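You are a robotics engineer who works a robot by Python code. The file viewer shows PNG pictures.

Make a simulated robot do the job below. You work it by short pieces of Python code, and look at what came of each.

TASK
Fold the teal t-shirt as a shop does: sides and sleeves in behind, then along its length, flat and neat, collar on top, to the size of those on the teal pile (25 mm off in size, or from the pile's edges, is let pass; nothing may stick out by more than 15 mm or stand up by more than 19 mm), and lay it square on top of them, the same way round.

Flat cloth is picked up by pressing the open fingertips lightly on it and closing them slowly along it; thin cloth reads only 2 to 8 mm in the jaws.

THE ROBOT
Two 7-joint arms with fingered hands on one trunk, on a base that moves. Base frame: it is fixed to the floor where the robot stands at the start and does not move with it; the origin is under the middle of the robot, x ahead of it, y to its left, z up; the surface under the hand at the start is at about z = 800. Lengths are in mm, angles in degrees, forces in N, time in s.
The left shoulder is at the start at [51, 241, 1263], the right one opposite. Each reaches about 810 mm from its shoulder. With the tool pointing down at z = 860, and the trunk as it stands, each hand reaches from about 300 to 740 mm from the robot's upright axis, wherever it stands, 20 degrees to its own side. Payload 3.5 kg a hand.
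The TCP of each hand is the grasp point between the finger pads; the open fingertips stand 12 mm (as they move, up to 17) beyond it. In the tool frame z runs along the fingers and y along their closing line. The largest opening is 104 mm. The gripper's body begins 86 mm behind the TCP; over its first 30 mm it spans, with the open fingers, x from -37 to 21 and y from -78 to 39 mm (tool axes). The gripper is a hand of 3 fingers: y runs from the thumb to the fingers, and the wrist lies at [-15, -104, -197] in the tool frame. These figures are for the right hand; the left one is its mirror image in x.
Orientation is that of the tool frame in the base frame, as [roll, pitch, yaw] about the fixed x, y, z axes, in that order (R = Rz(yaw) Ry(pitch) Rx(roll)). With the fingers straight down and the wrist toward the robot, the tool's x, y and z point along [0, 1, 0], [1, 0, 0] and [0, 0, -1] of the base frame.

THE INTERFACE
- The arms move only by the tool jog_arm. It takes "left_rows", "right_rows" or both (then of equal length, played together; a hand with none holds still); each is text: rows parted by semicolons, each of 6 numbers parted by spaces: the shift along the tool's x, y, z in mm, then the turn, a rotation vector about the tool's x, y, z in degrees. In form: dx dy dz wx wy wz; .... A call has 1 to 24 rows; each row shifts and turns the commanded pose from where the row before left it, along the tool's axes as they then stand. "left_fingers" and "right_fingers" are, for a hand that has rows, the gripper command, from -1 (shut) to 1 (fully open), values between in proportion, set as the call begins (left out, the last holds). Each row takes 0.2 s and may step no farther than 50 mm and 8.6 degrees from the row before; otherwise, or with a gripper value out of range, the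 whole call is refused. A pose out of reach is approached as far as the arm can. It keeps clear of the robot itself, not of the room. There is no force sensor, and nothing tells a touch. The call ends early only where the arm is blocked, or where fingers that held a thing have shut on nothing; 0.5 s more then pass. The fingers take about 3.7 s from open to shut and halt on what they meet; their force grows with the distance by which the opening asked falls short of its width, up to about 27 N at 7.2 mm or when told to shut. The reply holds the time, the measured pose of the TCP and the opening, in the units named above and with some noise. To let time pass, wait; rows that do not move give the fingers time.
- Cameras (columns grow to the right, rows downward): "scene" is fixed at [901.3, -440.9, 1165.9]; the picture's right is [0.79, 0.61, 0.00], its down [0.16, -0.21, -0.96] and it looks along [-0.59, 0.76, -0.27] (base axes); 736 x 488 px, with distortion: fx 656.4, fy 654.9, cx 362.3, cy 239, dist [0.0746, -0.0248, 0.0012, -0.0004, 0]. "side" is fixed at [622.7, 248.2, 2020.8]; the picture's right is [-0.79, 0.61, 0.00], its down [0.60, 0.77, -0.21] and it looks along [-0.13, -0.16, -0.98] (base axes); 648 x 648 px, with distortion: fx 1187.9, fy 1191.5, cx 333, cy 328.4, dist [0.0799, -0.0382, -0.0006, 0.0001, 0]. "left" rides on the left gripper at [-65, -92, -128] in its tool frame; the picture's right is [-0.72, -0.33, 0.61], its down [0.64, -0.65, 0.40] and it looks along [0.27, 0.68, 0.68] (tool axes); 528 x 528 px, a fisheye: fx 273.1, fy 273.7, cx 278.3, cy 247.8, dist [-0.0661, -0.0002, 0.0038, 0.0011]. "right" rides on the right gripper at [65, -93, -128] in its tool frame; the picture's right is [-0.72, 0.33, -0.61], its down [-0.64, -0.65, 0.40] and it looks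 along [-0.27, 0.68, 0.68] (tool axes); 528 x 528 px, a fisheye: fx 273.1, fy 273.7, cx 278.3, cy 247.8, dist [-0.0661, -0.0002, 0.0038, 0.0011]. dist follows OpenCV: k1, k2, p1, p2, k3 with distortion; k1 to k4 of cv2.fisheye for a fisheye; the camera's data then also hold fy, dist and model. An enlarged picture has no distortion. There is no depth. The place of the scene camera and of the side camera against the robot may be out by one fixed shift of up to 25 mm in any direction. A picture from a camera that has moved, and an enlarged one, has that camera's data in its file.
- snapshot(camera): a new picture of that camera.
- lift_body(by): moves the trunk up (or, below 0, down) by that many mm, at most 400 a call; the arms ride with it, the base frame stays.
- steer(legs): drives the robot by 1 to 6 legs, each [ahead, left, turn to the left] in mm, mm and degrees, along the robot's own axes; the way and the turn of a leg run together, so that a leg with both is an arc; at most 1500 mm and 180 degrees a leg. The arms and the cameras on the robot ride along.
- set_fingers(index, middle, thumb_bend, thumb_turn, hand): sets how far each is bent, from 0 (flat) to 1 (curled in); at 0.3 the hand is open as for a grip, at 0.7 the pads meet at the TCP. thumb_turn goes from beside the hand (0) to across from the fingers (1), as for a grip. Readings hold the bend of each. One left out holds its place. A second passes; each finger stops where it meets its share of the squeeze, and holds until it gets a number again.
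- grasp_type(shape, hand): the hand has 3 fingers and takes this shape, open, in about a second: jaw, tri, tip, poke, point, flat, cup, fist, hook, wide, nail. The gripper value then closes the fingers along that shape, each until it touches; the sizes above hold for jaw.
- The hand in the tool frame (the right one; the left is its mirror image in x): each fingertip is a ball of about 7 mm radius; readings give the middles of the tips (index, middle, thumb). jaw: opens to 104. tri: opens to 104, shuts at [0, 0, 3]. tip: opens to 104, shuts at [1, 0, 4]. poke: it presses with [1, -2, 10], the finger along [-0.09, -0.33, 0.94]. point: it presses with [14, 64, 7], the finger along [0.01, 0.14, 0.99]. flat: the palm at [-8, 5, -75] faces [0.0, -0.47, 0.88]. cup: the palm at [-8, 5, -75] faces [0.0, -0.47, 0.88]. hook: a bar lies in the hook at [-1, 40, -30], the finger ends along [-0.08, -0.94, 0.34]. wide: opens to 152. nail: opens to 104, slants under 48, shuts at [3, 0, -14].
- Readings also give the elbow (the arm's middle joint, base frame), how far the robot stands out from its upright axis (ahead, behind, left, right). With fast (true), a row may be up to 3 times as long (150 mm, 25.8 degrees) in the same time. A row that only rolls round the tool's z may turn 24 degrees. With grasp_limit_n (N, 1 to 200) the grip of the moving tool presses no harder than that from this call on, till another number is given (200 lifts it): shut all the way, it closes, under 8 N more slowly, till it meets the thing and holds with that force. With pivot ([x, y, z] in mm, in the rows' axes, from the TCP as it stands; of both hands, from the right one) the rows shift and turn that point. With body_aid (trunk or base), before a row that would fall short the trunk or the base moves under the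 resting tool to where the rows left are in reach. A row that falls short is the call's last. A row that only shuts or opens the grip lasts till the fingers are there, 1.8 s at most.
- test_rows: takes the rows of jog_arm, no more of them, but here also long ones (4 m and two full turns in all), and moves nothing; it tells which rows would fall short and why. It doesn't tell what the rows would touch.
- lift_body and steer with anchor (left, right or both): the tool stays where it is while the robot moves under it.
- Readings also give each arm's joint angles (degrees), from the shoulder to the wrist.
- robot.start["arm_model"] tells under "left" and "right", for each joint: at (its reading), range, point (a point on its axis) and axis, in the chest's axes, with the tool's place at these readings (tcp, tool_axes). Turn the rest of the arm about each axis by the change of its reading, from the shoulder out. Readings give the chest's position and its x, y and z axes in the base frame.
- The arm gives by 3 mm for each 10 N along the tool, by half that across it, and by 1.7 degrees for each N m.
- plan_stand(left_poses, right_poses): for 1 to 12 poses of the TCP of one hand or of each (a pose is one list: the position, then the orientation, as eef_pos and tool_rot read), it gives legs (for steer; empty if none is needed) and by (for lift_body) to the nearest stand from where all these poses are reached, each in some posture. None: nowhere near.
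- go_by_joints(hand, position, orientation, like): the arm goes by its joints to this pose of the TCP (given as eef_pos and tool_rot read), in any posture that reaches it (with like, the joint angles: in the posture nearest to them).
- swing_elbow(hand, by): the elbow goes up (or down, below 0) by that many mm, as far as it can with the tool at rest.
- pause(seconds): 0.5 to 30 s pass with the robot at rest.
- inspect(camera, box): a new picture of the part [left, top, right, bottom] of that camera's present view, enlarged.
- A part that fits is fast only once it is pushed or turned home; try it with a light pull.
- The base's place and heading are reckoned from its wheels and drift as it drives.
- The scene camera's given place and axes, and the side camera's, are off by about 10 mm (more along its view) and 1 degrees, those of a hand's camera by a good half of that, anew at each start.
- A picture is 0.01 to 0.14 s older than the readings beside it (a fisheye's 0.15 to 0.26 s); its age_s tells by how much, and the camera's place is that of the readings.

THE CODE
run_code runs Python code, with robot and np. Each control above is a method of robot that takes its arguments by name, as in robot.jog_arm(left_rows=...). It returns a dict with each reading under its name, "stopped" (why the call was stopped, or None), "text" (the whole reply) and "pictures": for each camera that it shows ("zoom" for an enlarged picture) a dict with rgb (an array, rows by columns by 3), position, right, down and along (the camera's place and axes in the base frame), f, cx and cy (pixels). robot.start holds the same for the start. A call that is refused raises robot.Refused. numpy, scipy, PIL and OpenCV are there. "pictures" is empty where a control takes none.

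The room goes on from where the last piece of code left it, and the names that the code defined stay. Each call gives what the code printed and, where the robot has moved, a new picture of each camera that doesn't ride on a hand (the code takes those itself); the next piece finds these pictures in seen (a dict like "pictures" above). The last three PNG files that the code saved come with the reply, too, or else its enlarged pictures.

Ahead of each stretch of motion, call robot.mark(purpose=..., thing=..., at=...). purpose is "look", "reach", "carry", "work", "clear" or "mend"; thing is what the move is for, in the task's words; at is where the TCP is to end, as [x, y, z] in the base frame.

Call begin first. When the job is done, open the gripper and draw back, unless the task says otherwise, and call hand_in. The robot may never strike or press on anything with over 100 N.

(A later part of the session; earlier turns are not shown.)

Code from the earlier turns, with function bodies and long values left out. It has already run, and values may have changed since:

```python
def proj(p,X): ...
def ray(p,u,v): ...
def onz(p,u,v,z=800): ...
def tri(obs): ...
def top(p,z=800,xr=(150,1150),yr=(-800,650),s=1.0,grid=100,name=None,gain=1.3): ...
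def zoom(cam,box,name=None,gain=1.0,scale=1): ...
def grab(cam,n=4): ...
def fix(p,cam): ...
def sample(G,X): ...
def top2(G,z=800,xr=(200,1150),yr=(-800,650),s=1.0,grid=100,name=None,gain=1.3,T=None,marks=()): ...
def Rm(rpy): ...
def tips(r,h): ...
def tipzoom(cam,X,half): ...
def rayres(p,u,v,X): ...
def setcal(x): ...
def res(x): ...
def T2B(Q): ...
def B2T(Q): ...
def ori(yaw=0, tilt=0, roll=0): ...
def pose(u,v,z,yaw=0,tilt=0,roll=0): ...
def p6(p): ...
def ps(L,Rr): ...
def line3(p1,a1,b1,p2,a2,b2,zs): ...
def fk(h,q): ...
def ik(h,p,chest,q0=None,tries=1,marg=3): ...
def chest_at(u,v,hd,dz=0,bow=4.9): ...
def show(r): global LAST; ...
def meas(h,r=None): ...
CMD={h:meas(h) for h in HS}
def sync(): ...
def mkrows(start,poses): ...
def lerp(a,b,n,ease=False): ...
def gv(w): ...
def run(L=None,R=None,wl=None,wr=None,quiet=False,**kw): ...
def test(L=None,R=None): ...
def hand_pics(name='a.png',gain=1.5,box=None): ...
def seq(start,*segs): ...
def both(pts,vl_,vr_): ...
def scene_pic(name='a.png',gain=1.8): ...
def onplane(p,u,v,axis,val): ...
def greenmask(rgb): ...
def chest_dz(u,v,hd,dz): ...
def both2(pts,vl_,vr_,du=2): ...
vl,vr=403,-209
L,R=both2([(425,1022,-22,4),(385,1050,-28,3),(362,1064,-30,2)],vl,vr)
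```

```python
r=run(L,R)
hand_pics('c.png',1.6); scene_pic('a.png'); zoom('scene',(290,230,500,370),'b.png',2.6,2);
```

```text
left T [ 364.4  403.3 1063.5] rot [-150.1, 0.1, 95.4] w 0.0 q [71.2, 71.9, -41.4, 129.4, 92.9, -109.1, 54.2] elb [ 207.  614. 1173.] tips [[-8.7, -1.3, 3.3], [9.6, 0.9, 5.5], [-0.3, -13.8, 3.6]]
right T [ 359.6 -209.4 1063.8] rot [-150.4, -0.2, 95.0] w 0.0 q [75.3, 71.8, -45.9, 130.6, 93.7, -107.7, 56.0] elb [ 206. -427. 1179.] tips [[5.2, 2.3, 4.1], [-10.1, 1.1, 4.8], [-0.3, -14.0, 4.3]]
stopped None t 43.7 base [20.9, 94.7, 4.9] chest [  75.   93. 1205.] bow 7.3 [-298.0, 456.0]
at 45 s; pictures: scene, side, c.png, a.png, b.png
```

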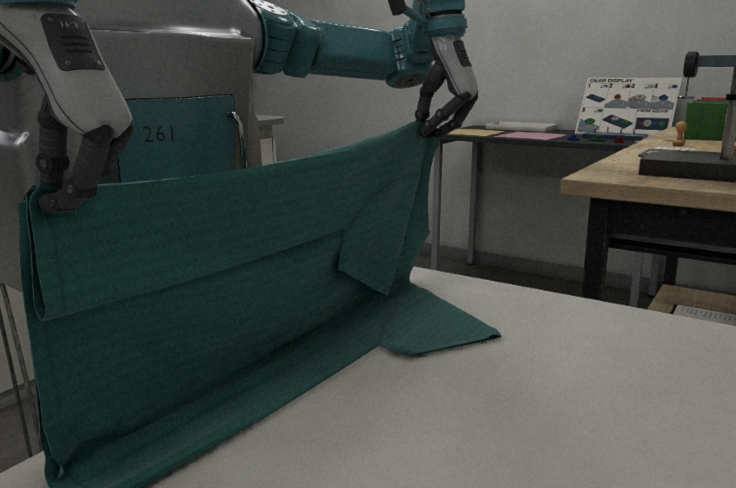

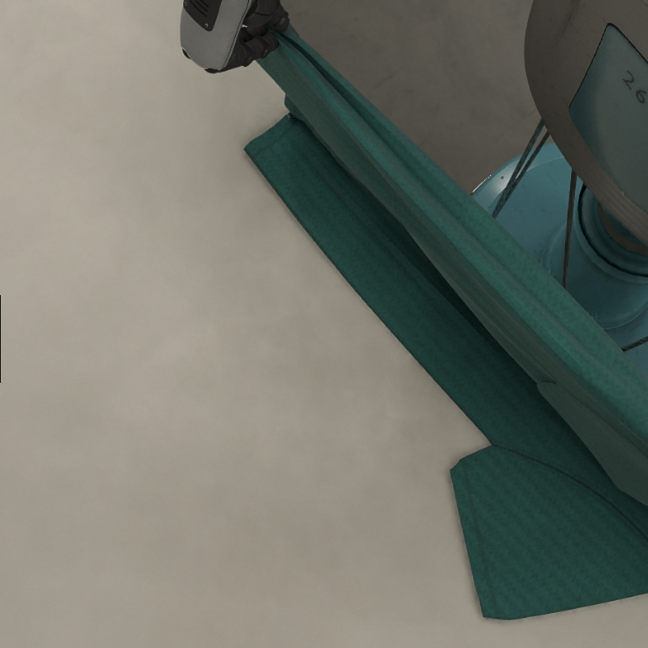

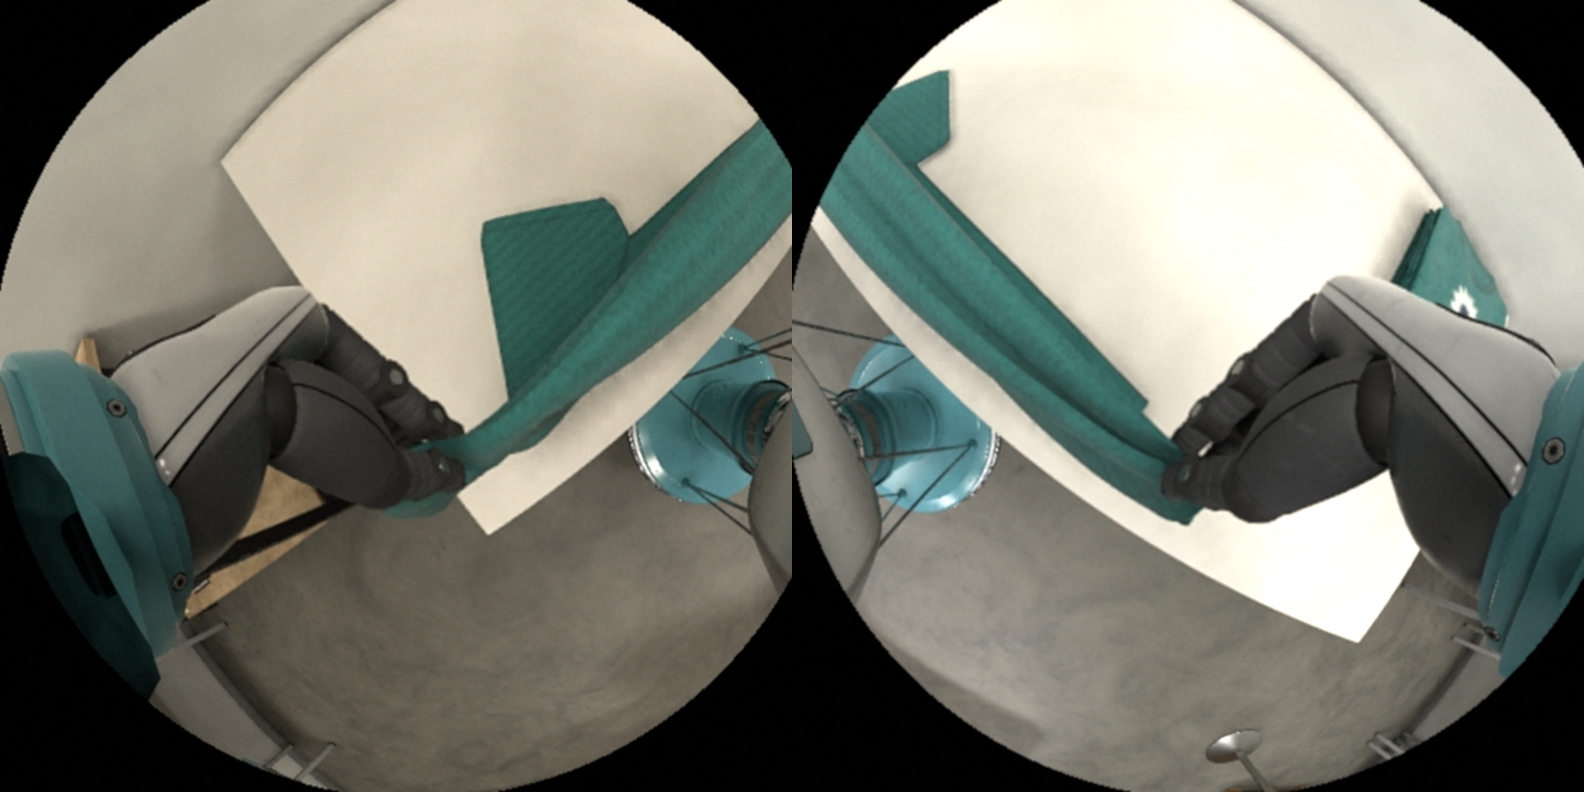

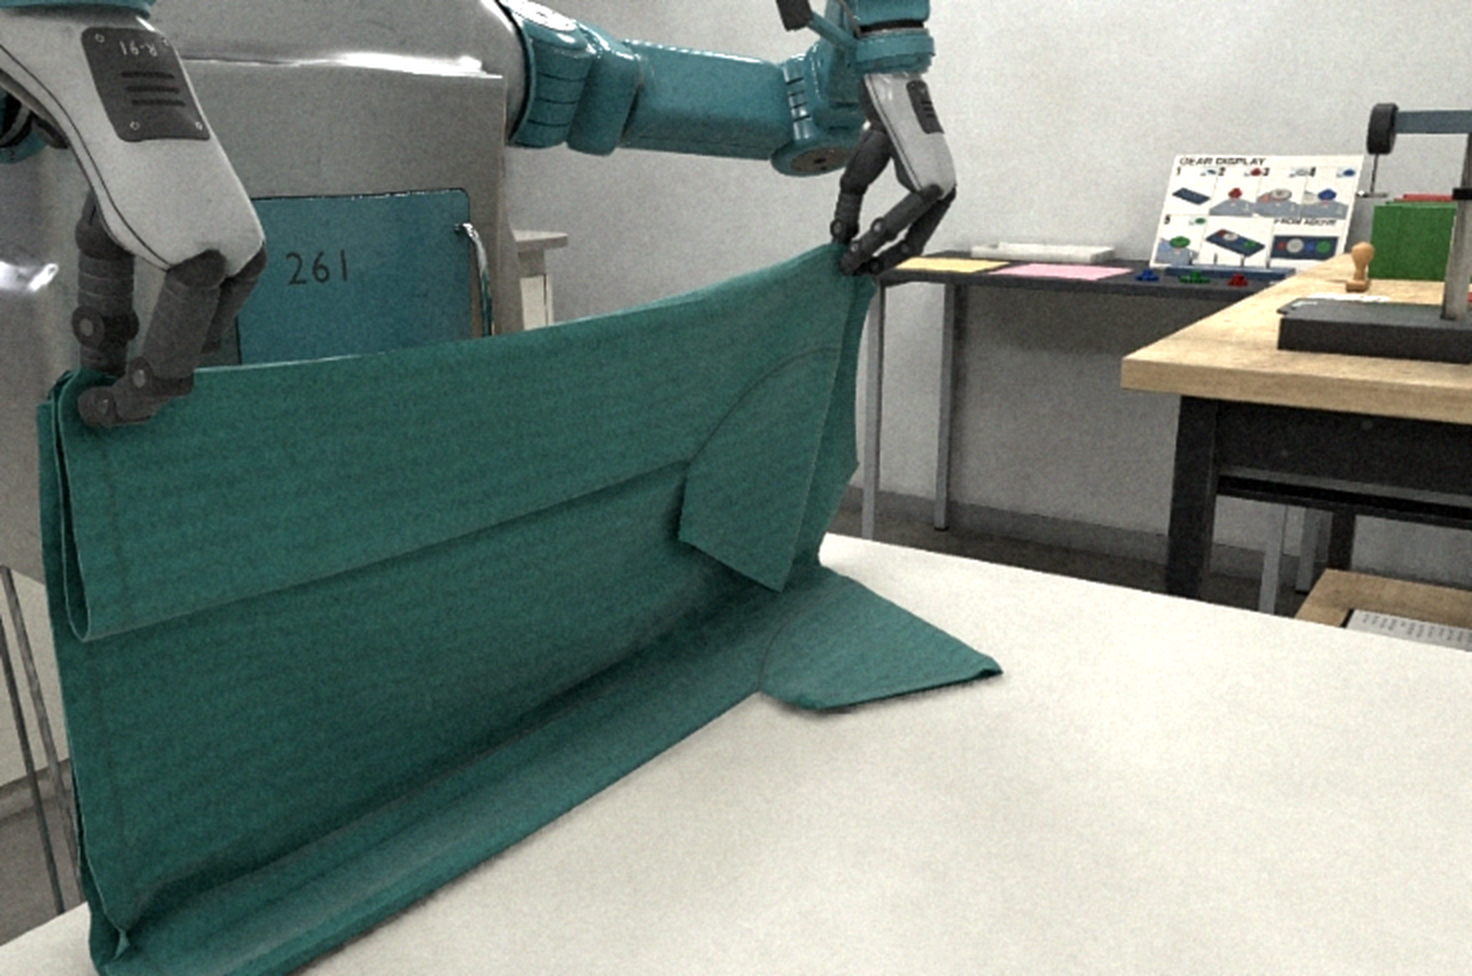

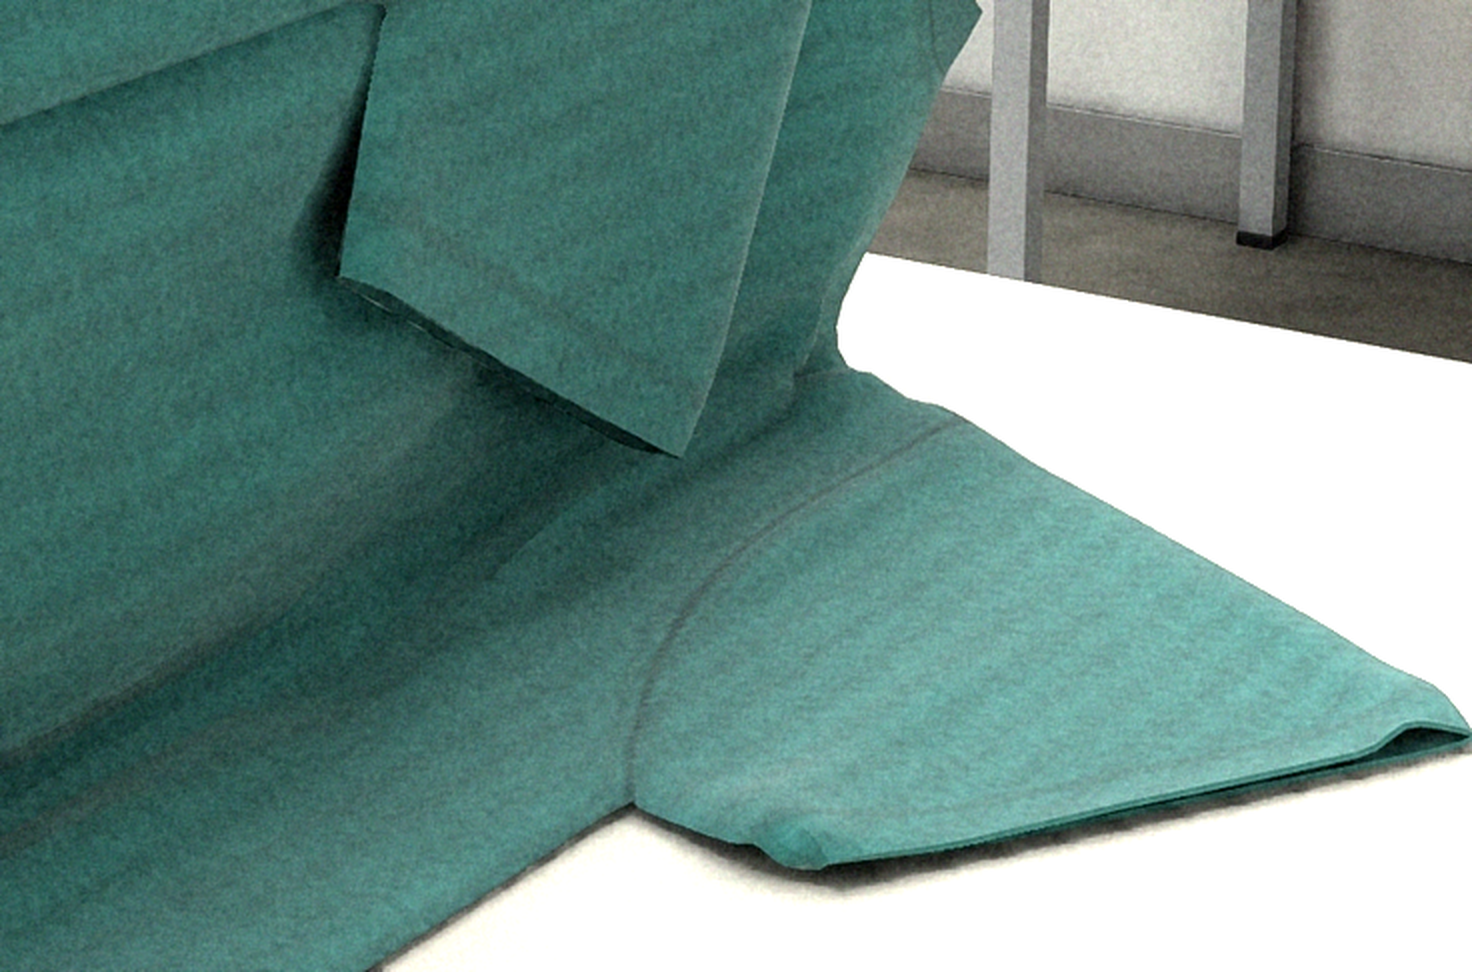

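```python
Gs=grab('side',2); top2(Gs,z=805,xr=(250,700),yr=(-300,450),s=1.8,grid=50,T=T2B,name='a.png',gain=1.6)
scp=fix(robot.snapshot(camera='scene')['pictures']['scene'],'scene')
for nm,(c,r_) in dict(tip=(390,295.5),low=(340,269),pit=(343,231),hem=(42,320)).items():
    print(nm,[onplane(scp,c,r_,0,u) for u in (355,370,385)])
zoom('scene',(10,410,130,488),'b.png',2.8,2); zoom('scene',(0,160,140,340),'c.png',2.6,2);
```

```text
tip [array([355. , 312.3, 818.2]), array([370. , 286.3, 829.1]), array([385. , 260.3, 840.1])]
low [array([355. , 177.4, 897.2]), array([370. , 155.6, 905.7]), array([385. , 133.9, 914.1])]
pit [array([355. , 185.1, 948.3]), array([370. , 163.1, 955.1]), array([385. , 141.1, 961.9])]
hem [array([ 355. , -235.7,  966.6]), array([ 370. , -244.5,  972.9]), array([ 385. , -253.2,  979.1])]
at 45 s; pictures: a.png, b.png, c.png
```

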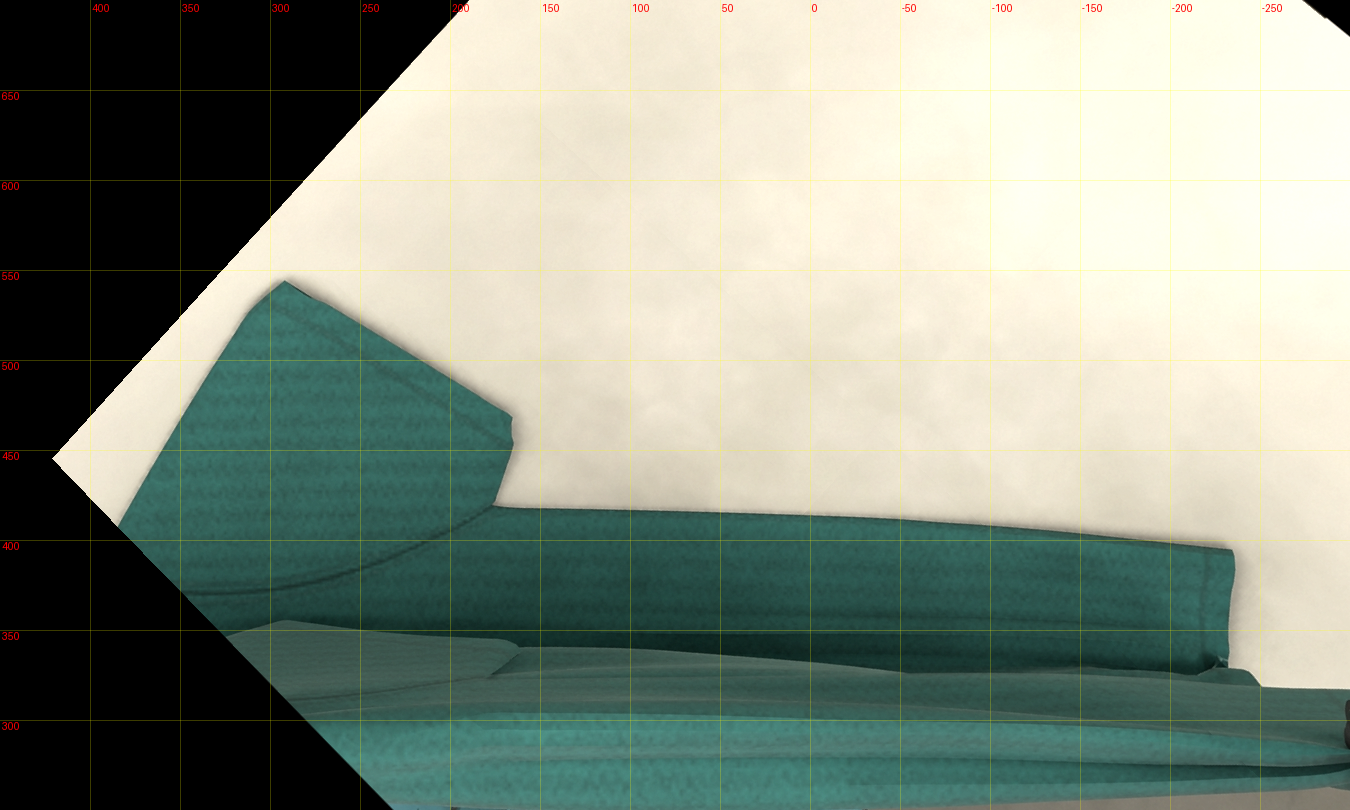

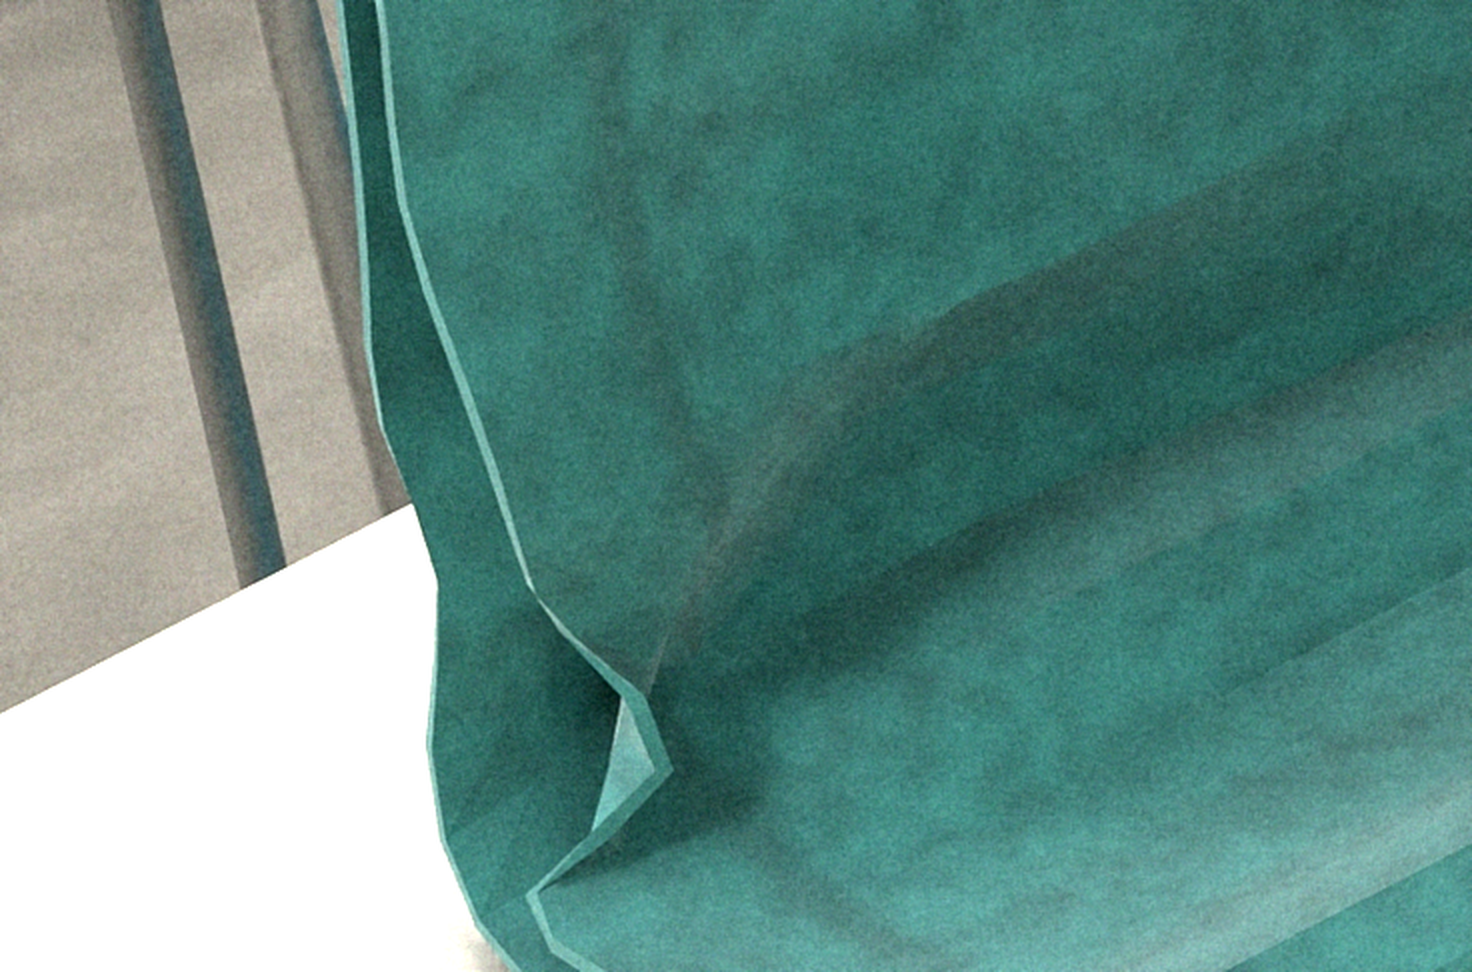

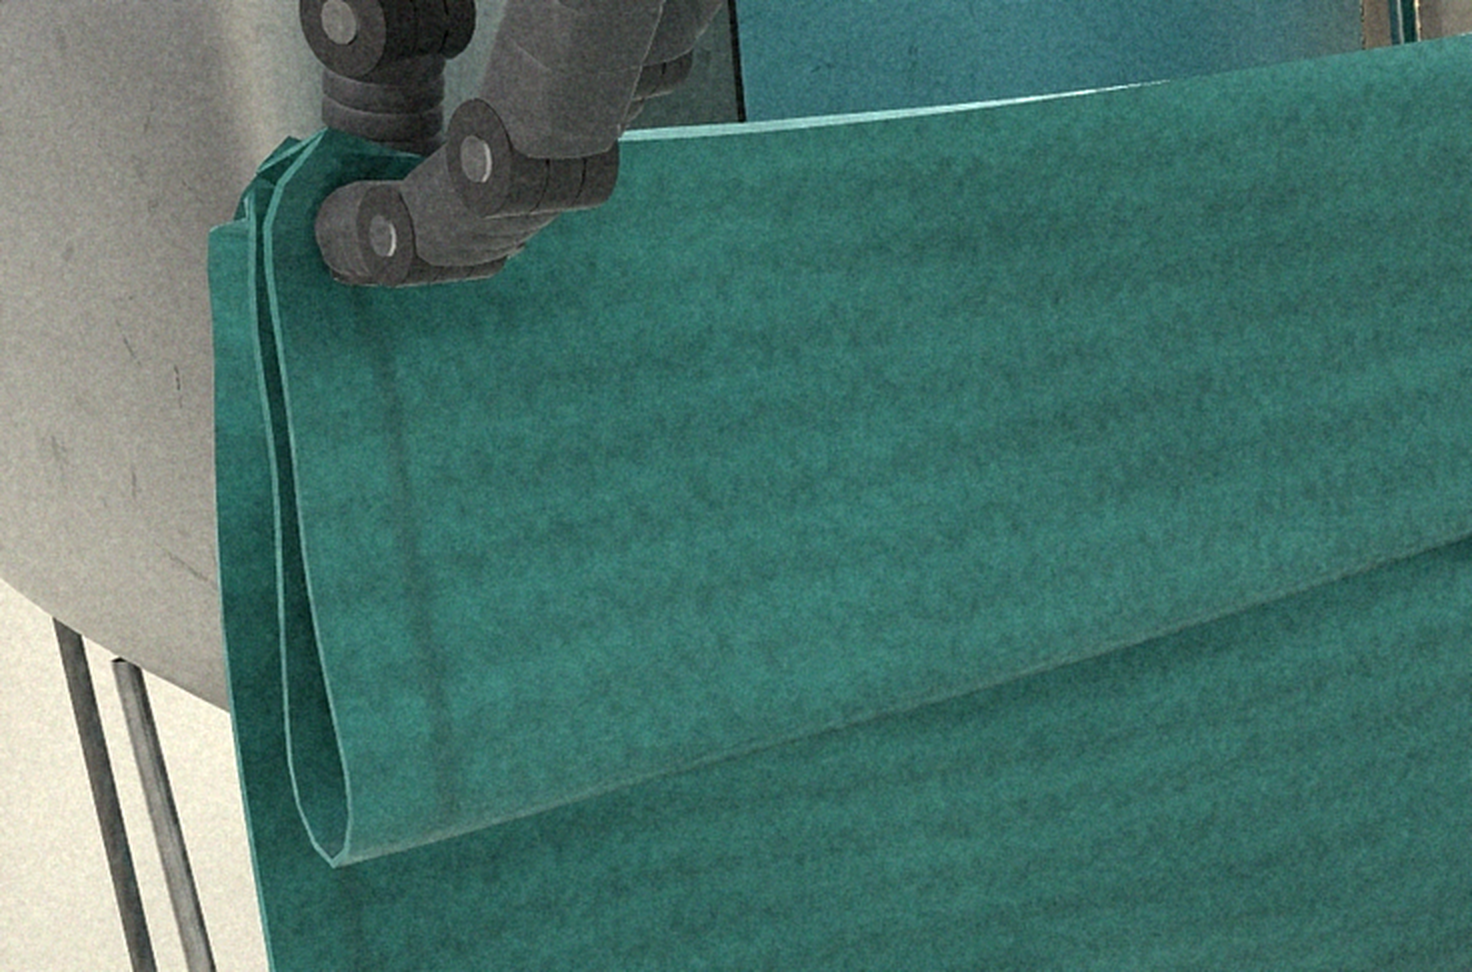

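```python
L,R=both2([(366,1044,-30,2),(392,1031,-29,2),(418,1010,-28,2),(476,942,-26,4)],vl,vr,du=3)
test(L,R)
r=run(L,R)
scene_pic('a.png',2.0); zoom('scene',(330,230,540,370),'b.png',2.6,2);
```

```text
every row is in reach
left fingertips at the last pose, as now bent (base frame): [[439.0, 436.0, 939.0], [439.0, 455.0, 936.0], [426.0, 443.0, 943.0]]
right fingertips at the last pose, as now bent (base frame): [[489.0, -161.0, 937.0], [490.0, -177.0, 937.0], [476.0, -167.0, 944.0]]
left T [478.6 403.3 940.3] rot [-153.5, 0.0, 95.0] w 0.0 q [61.4, 58.8, -51.2, 107.8, 68.0, -93.8, 40.4] elb [ 250.  580. 1114.] tips [[-8.7, -1.3, 3.3], [9.6, 0.9, 5.5], [-0.3, -13.8, 3.6]]
right T [ 472.8 -209.4  941.9] rot [-154.0, 0.0, 95.1] w 0.0 q [64.4, 59.4, -55.4, 109.8, 68.8, -92.4, 43.2] elb [ 248. -395. 1122.] tips [[5.2, 2.3, 4.1], [-10.1, 1.1, 4.8], [-0.3, -14.0, 4.3]]
stopped None t 47.9 base [20.9, 94.7, 4.9] chest [  75.   93. 1205.] bow 7.3 [-298.0, 456.0]
at 49 s; pictures: scene, side, a.png, b.png
```

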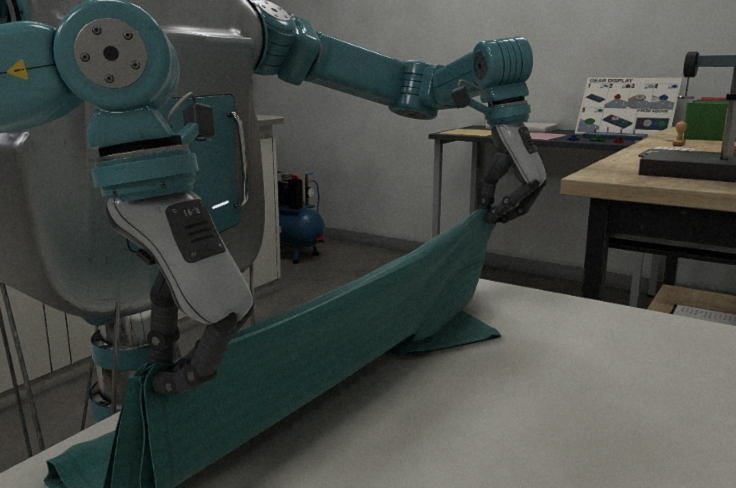

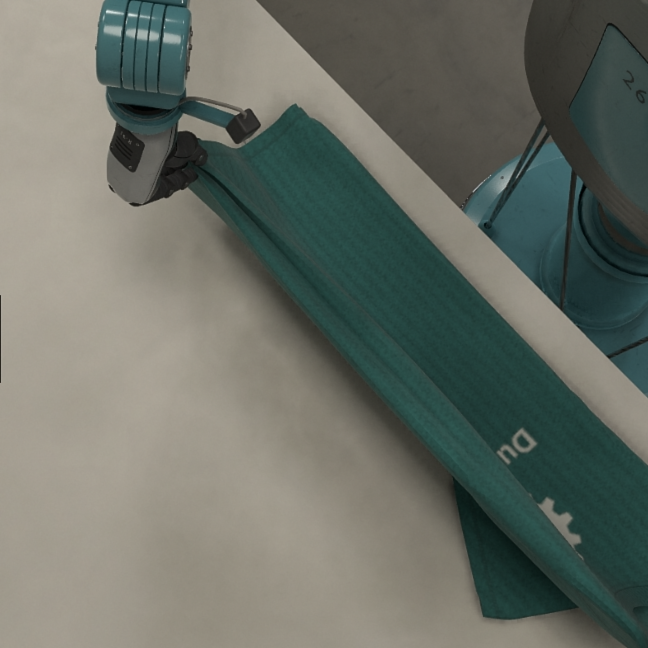

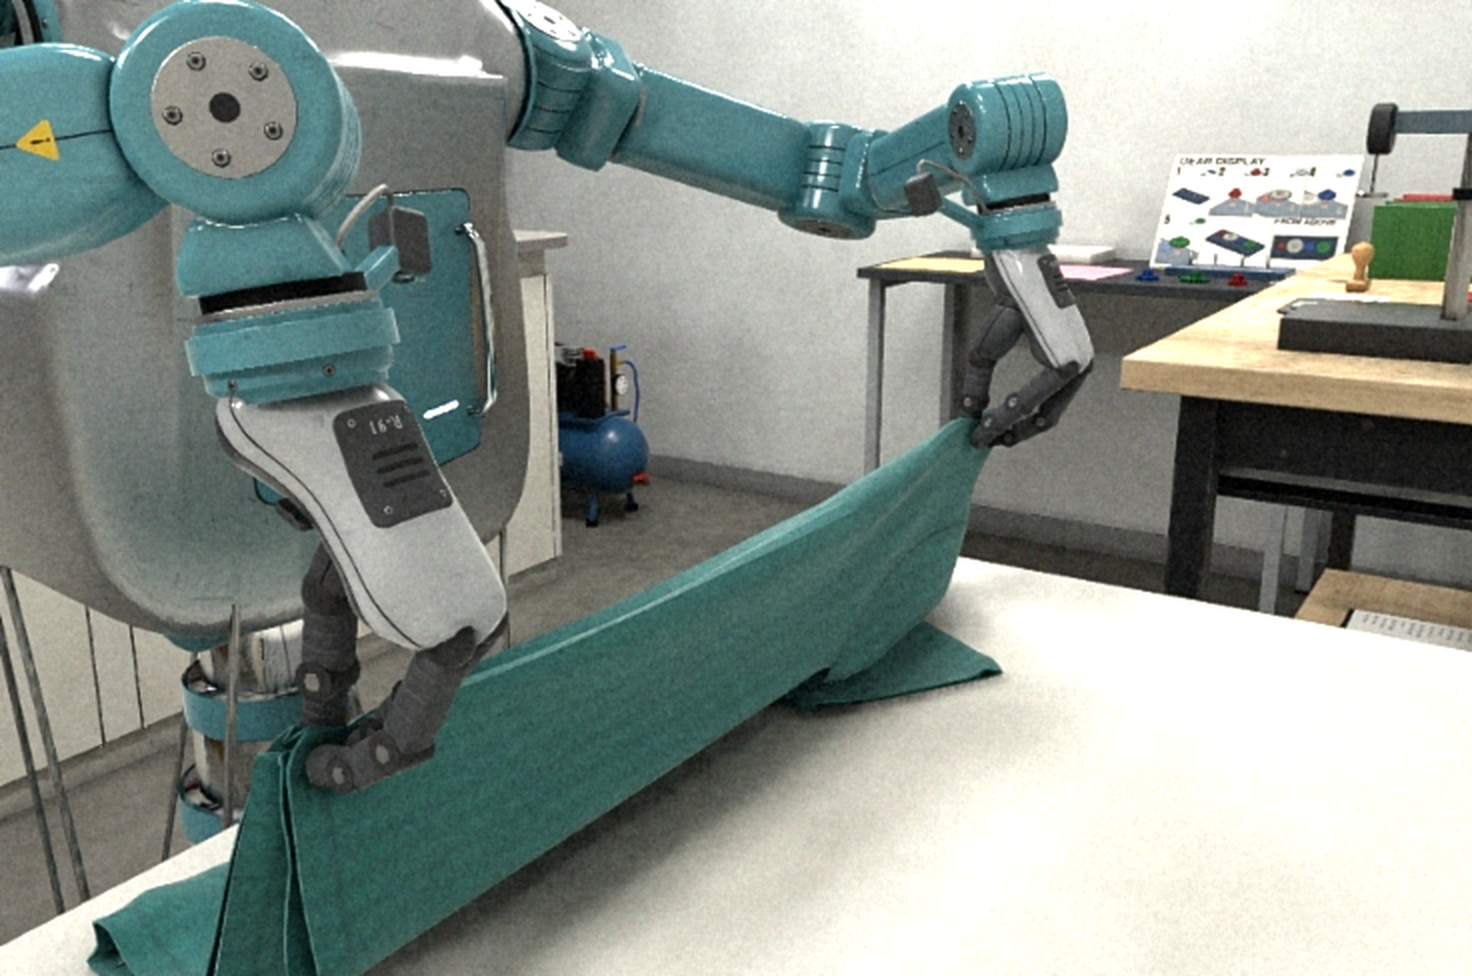

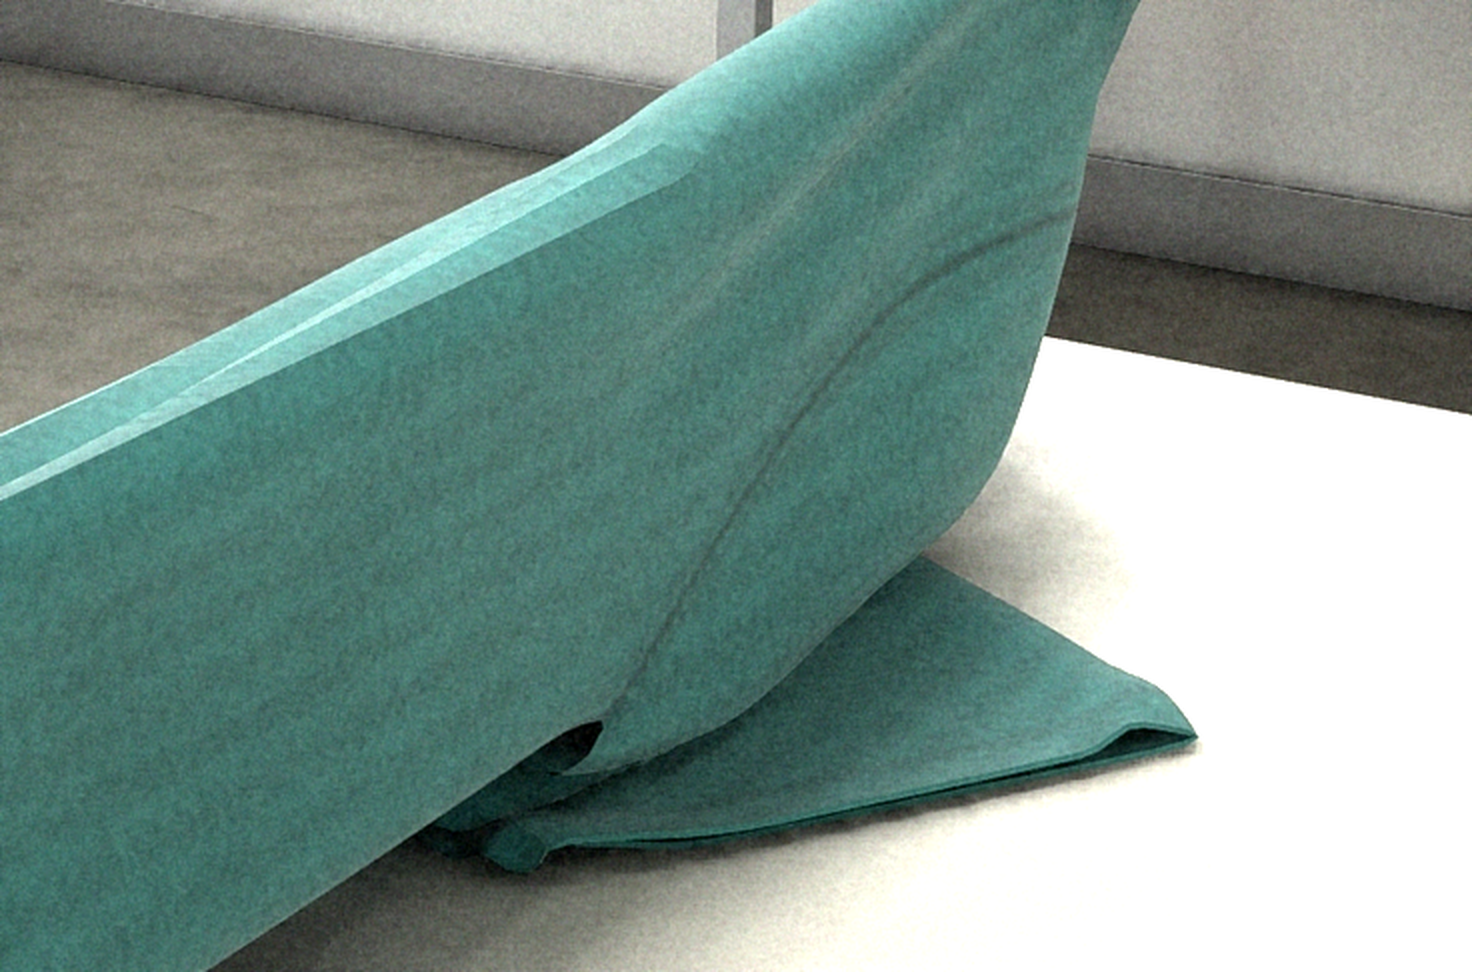

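```python
L,R=both2([(490,916,-26,2),(501,901,-26,1),(526,887,-26,2),(548,856,-27,3),(564,828,-28,3)],vl,vr,du=2)
test(L,R)
r=run(L,R)
scene_pic('a.png',2.0); hand_pics('c.png',1.6)
Gs=grab('side',2); top2(Gs,z=812,xr=(250,700),yr=(-300,450),s=1.8,grid=50,T=T2B,name='b.png',gain=1.6);
```

```text
every row is in reach
left fingertips at the last pose, as now bent (base frame): [[526.0, 443.0, 824.0], [525.0, 462.0, 822.0], [513.0, 451.0, 830.0]]
right fingertips at the last pose, as now bent (base frame): [[578.0, -153.0, 824.0], [578.0, -169.0, 823.0], [565.0, -159.0, 831.0]]
left T [565.5 403.4 826.5] rot [-152.0, 0.0, 95.1] w 0.0 q [61.6, 41.1, -58.4, 72.9, 59.4, -79.8, 25.5] elb [ 303.  513. 1073.] tips [[-8.7, -1.3, 3.3], [9.6, 0.9, 5.5], [-0.3, -13.8, 3.6]]
right T [ 562.6 -208.9  827.7] rot [-152.5, 0.2, 95.1] w 0.0 q [63.5, 41.4, -62.4, 74.6, 60.6, -78.5, 28.2] elb [ 303. -329. 1078.] tips [[5.2, 2.3, 4.1], [-10.1, 1.1, 4.8], [-0.3, -14.0, 4.3]]
stopped None t 52.2 base [20.9, 94.7, 4.9] chest [  76.   93. 1205.] bow 7.3 [-298.0, 456.0]
at 53 s; pictures: scene, side, a.png, c.png, b.png
```

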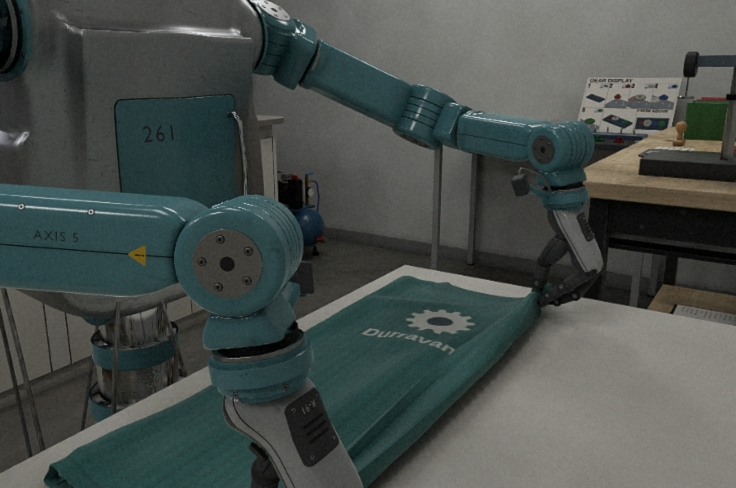

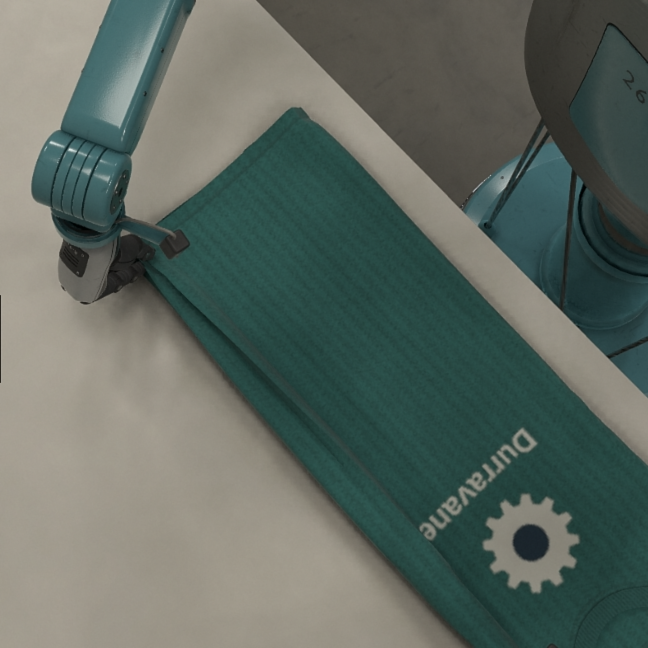

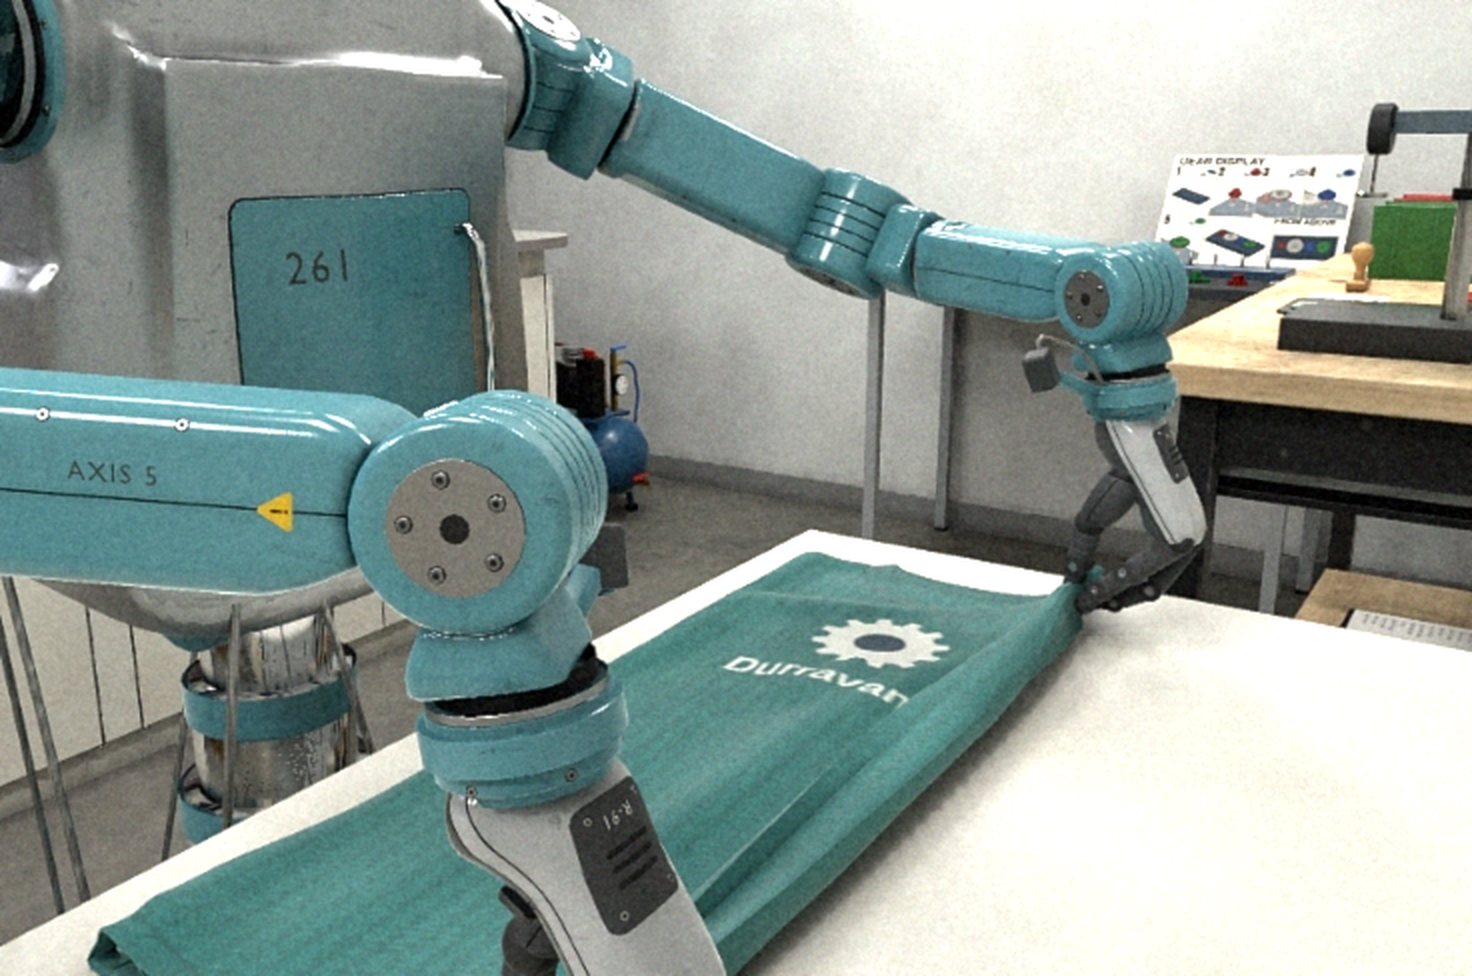

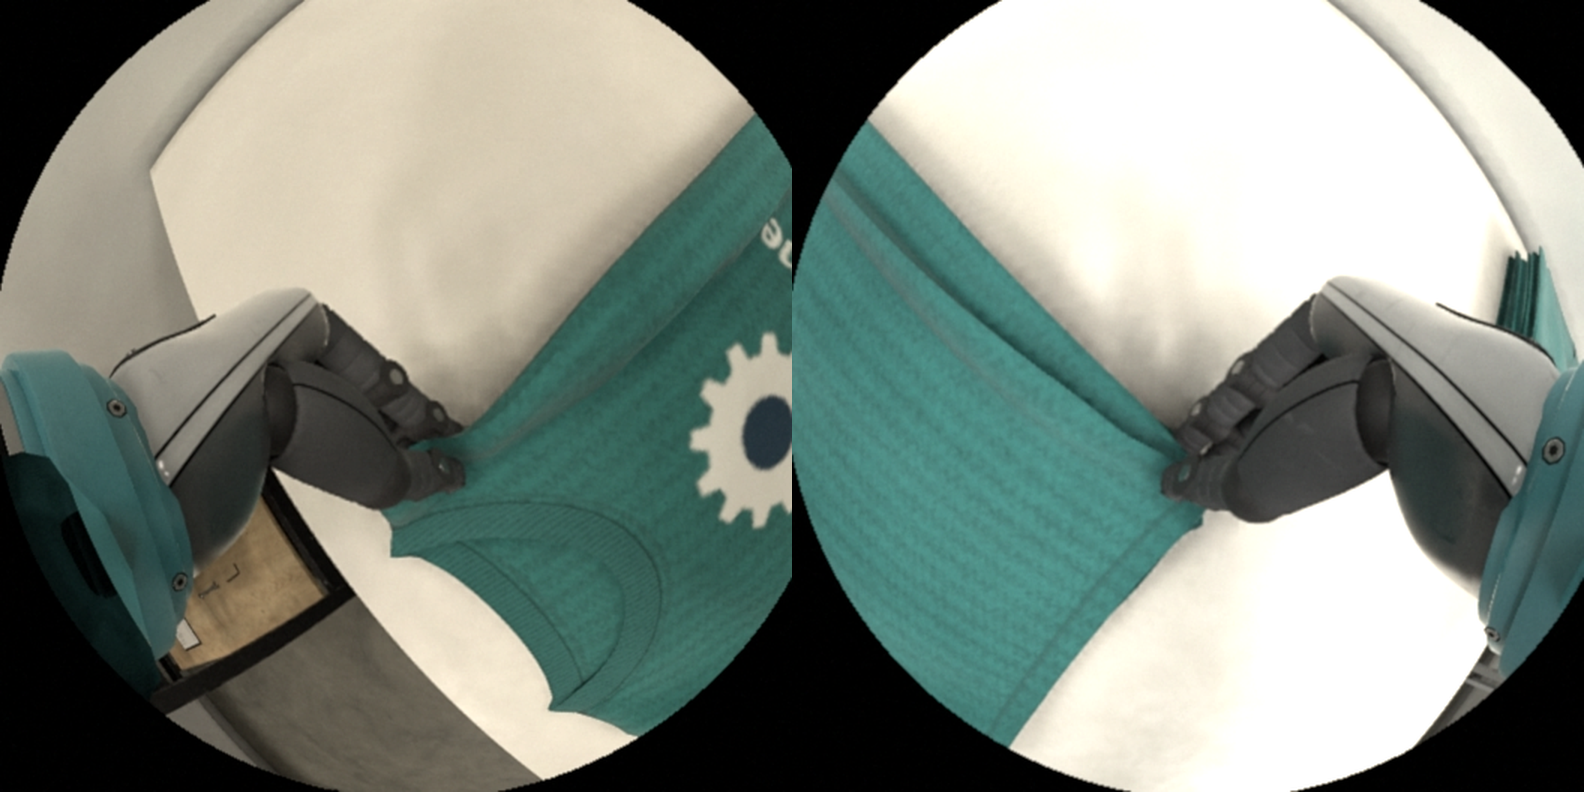

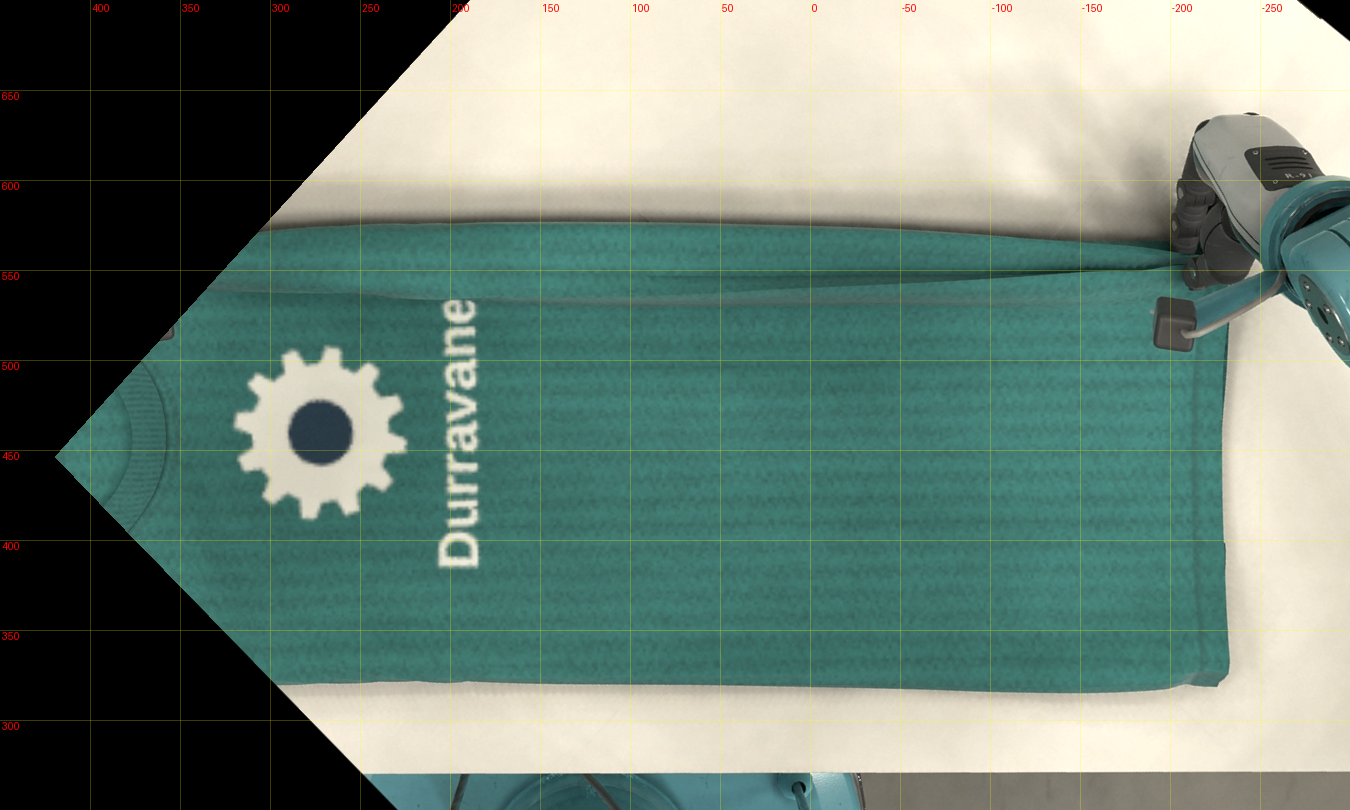

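```python
vl,vr=402,-208
L,R=both2([(577,824,-29,3)],vl,vr,du=1)
r=run(L,R,quiet=True)
robot.mark(purpose='clear',thing='teal t-shirt, far fold',at=[float(a) for a in T2B([610,402,885])])
L,R=both2([(579,827,-29,2),(582,832,-29,3),(598,845,-26,2),(610,885,-15,3)],vl,vr,du=1)
test(L,R)
r=run(L,R,wl=30,wr=30)
scene_pic('a.png',2.0); hand_pics('c.png',1.6)
Gs=grab('side',2); top2(Gs,z=812,xr=(250,700),yr=(-300,450),s=1.8,grid=50,T=T2B,name='b.png',gain=1.6);
```

```text
every row is in reach
left fingertips at the last pose, as now bent (base frame): [[571.0, 447.0, 881.0], [571.0, 466.0, 878.0], [558.0, 454.0, 883.0]]
right fingertips at the last pose, as now bent (base frame): [[626.0, -148.0, 881.0], [626.0, -164.0, 880.0], [611.0, -154.0, 885.0]]
left T [610.6 402.5 883.3] rot [-164.9, -0.1, 95.2] w 31.2 q [64.1, 43.6, -55.2, 79.6, 54.6, -75.9, 28.6] elb [ 302.  524. 1088.] tips [[-6.4, 22.0, 3.8], [10.7, 21.9, 4.7], [-0.2, -23.5, 3.2]]
right T [ 608.7 -207.8  885.5] rot [-165.4, 0.0, 95.2] w 29.3 q [66.3, 43.8, -59.1, 80.8, 55.6, -74.7, 31.1] elb [ 303. -339. 1094.] tips [[5.9, 22.2, 4.3], [-10.4, 22.3, 4.0], [0.3, -23.4, 3.7]]
stopped None t 56.0 base [20.9, 94.7, 4.9] chest [  76.   93. 1205.] bow 7.4 [-298.0, 456.0]
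at 56 s; pictures: scene, side, a.png, c.png, b.png
```

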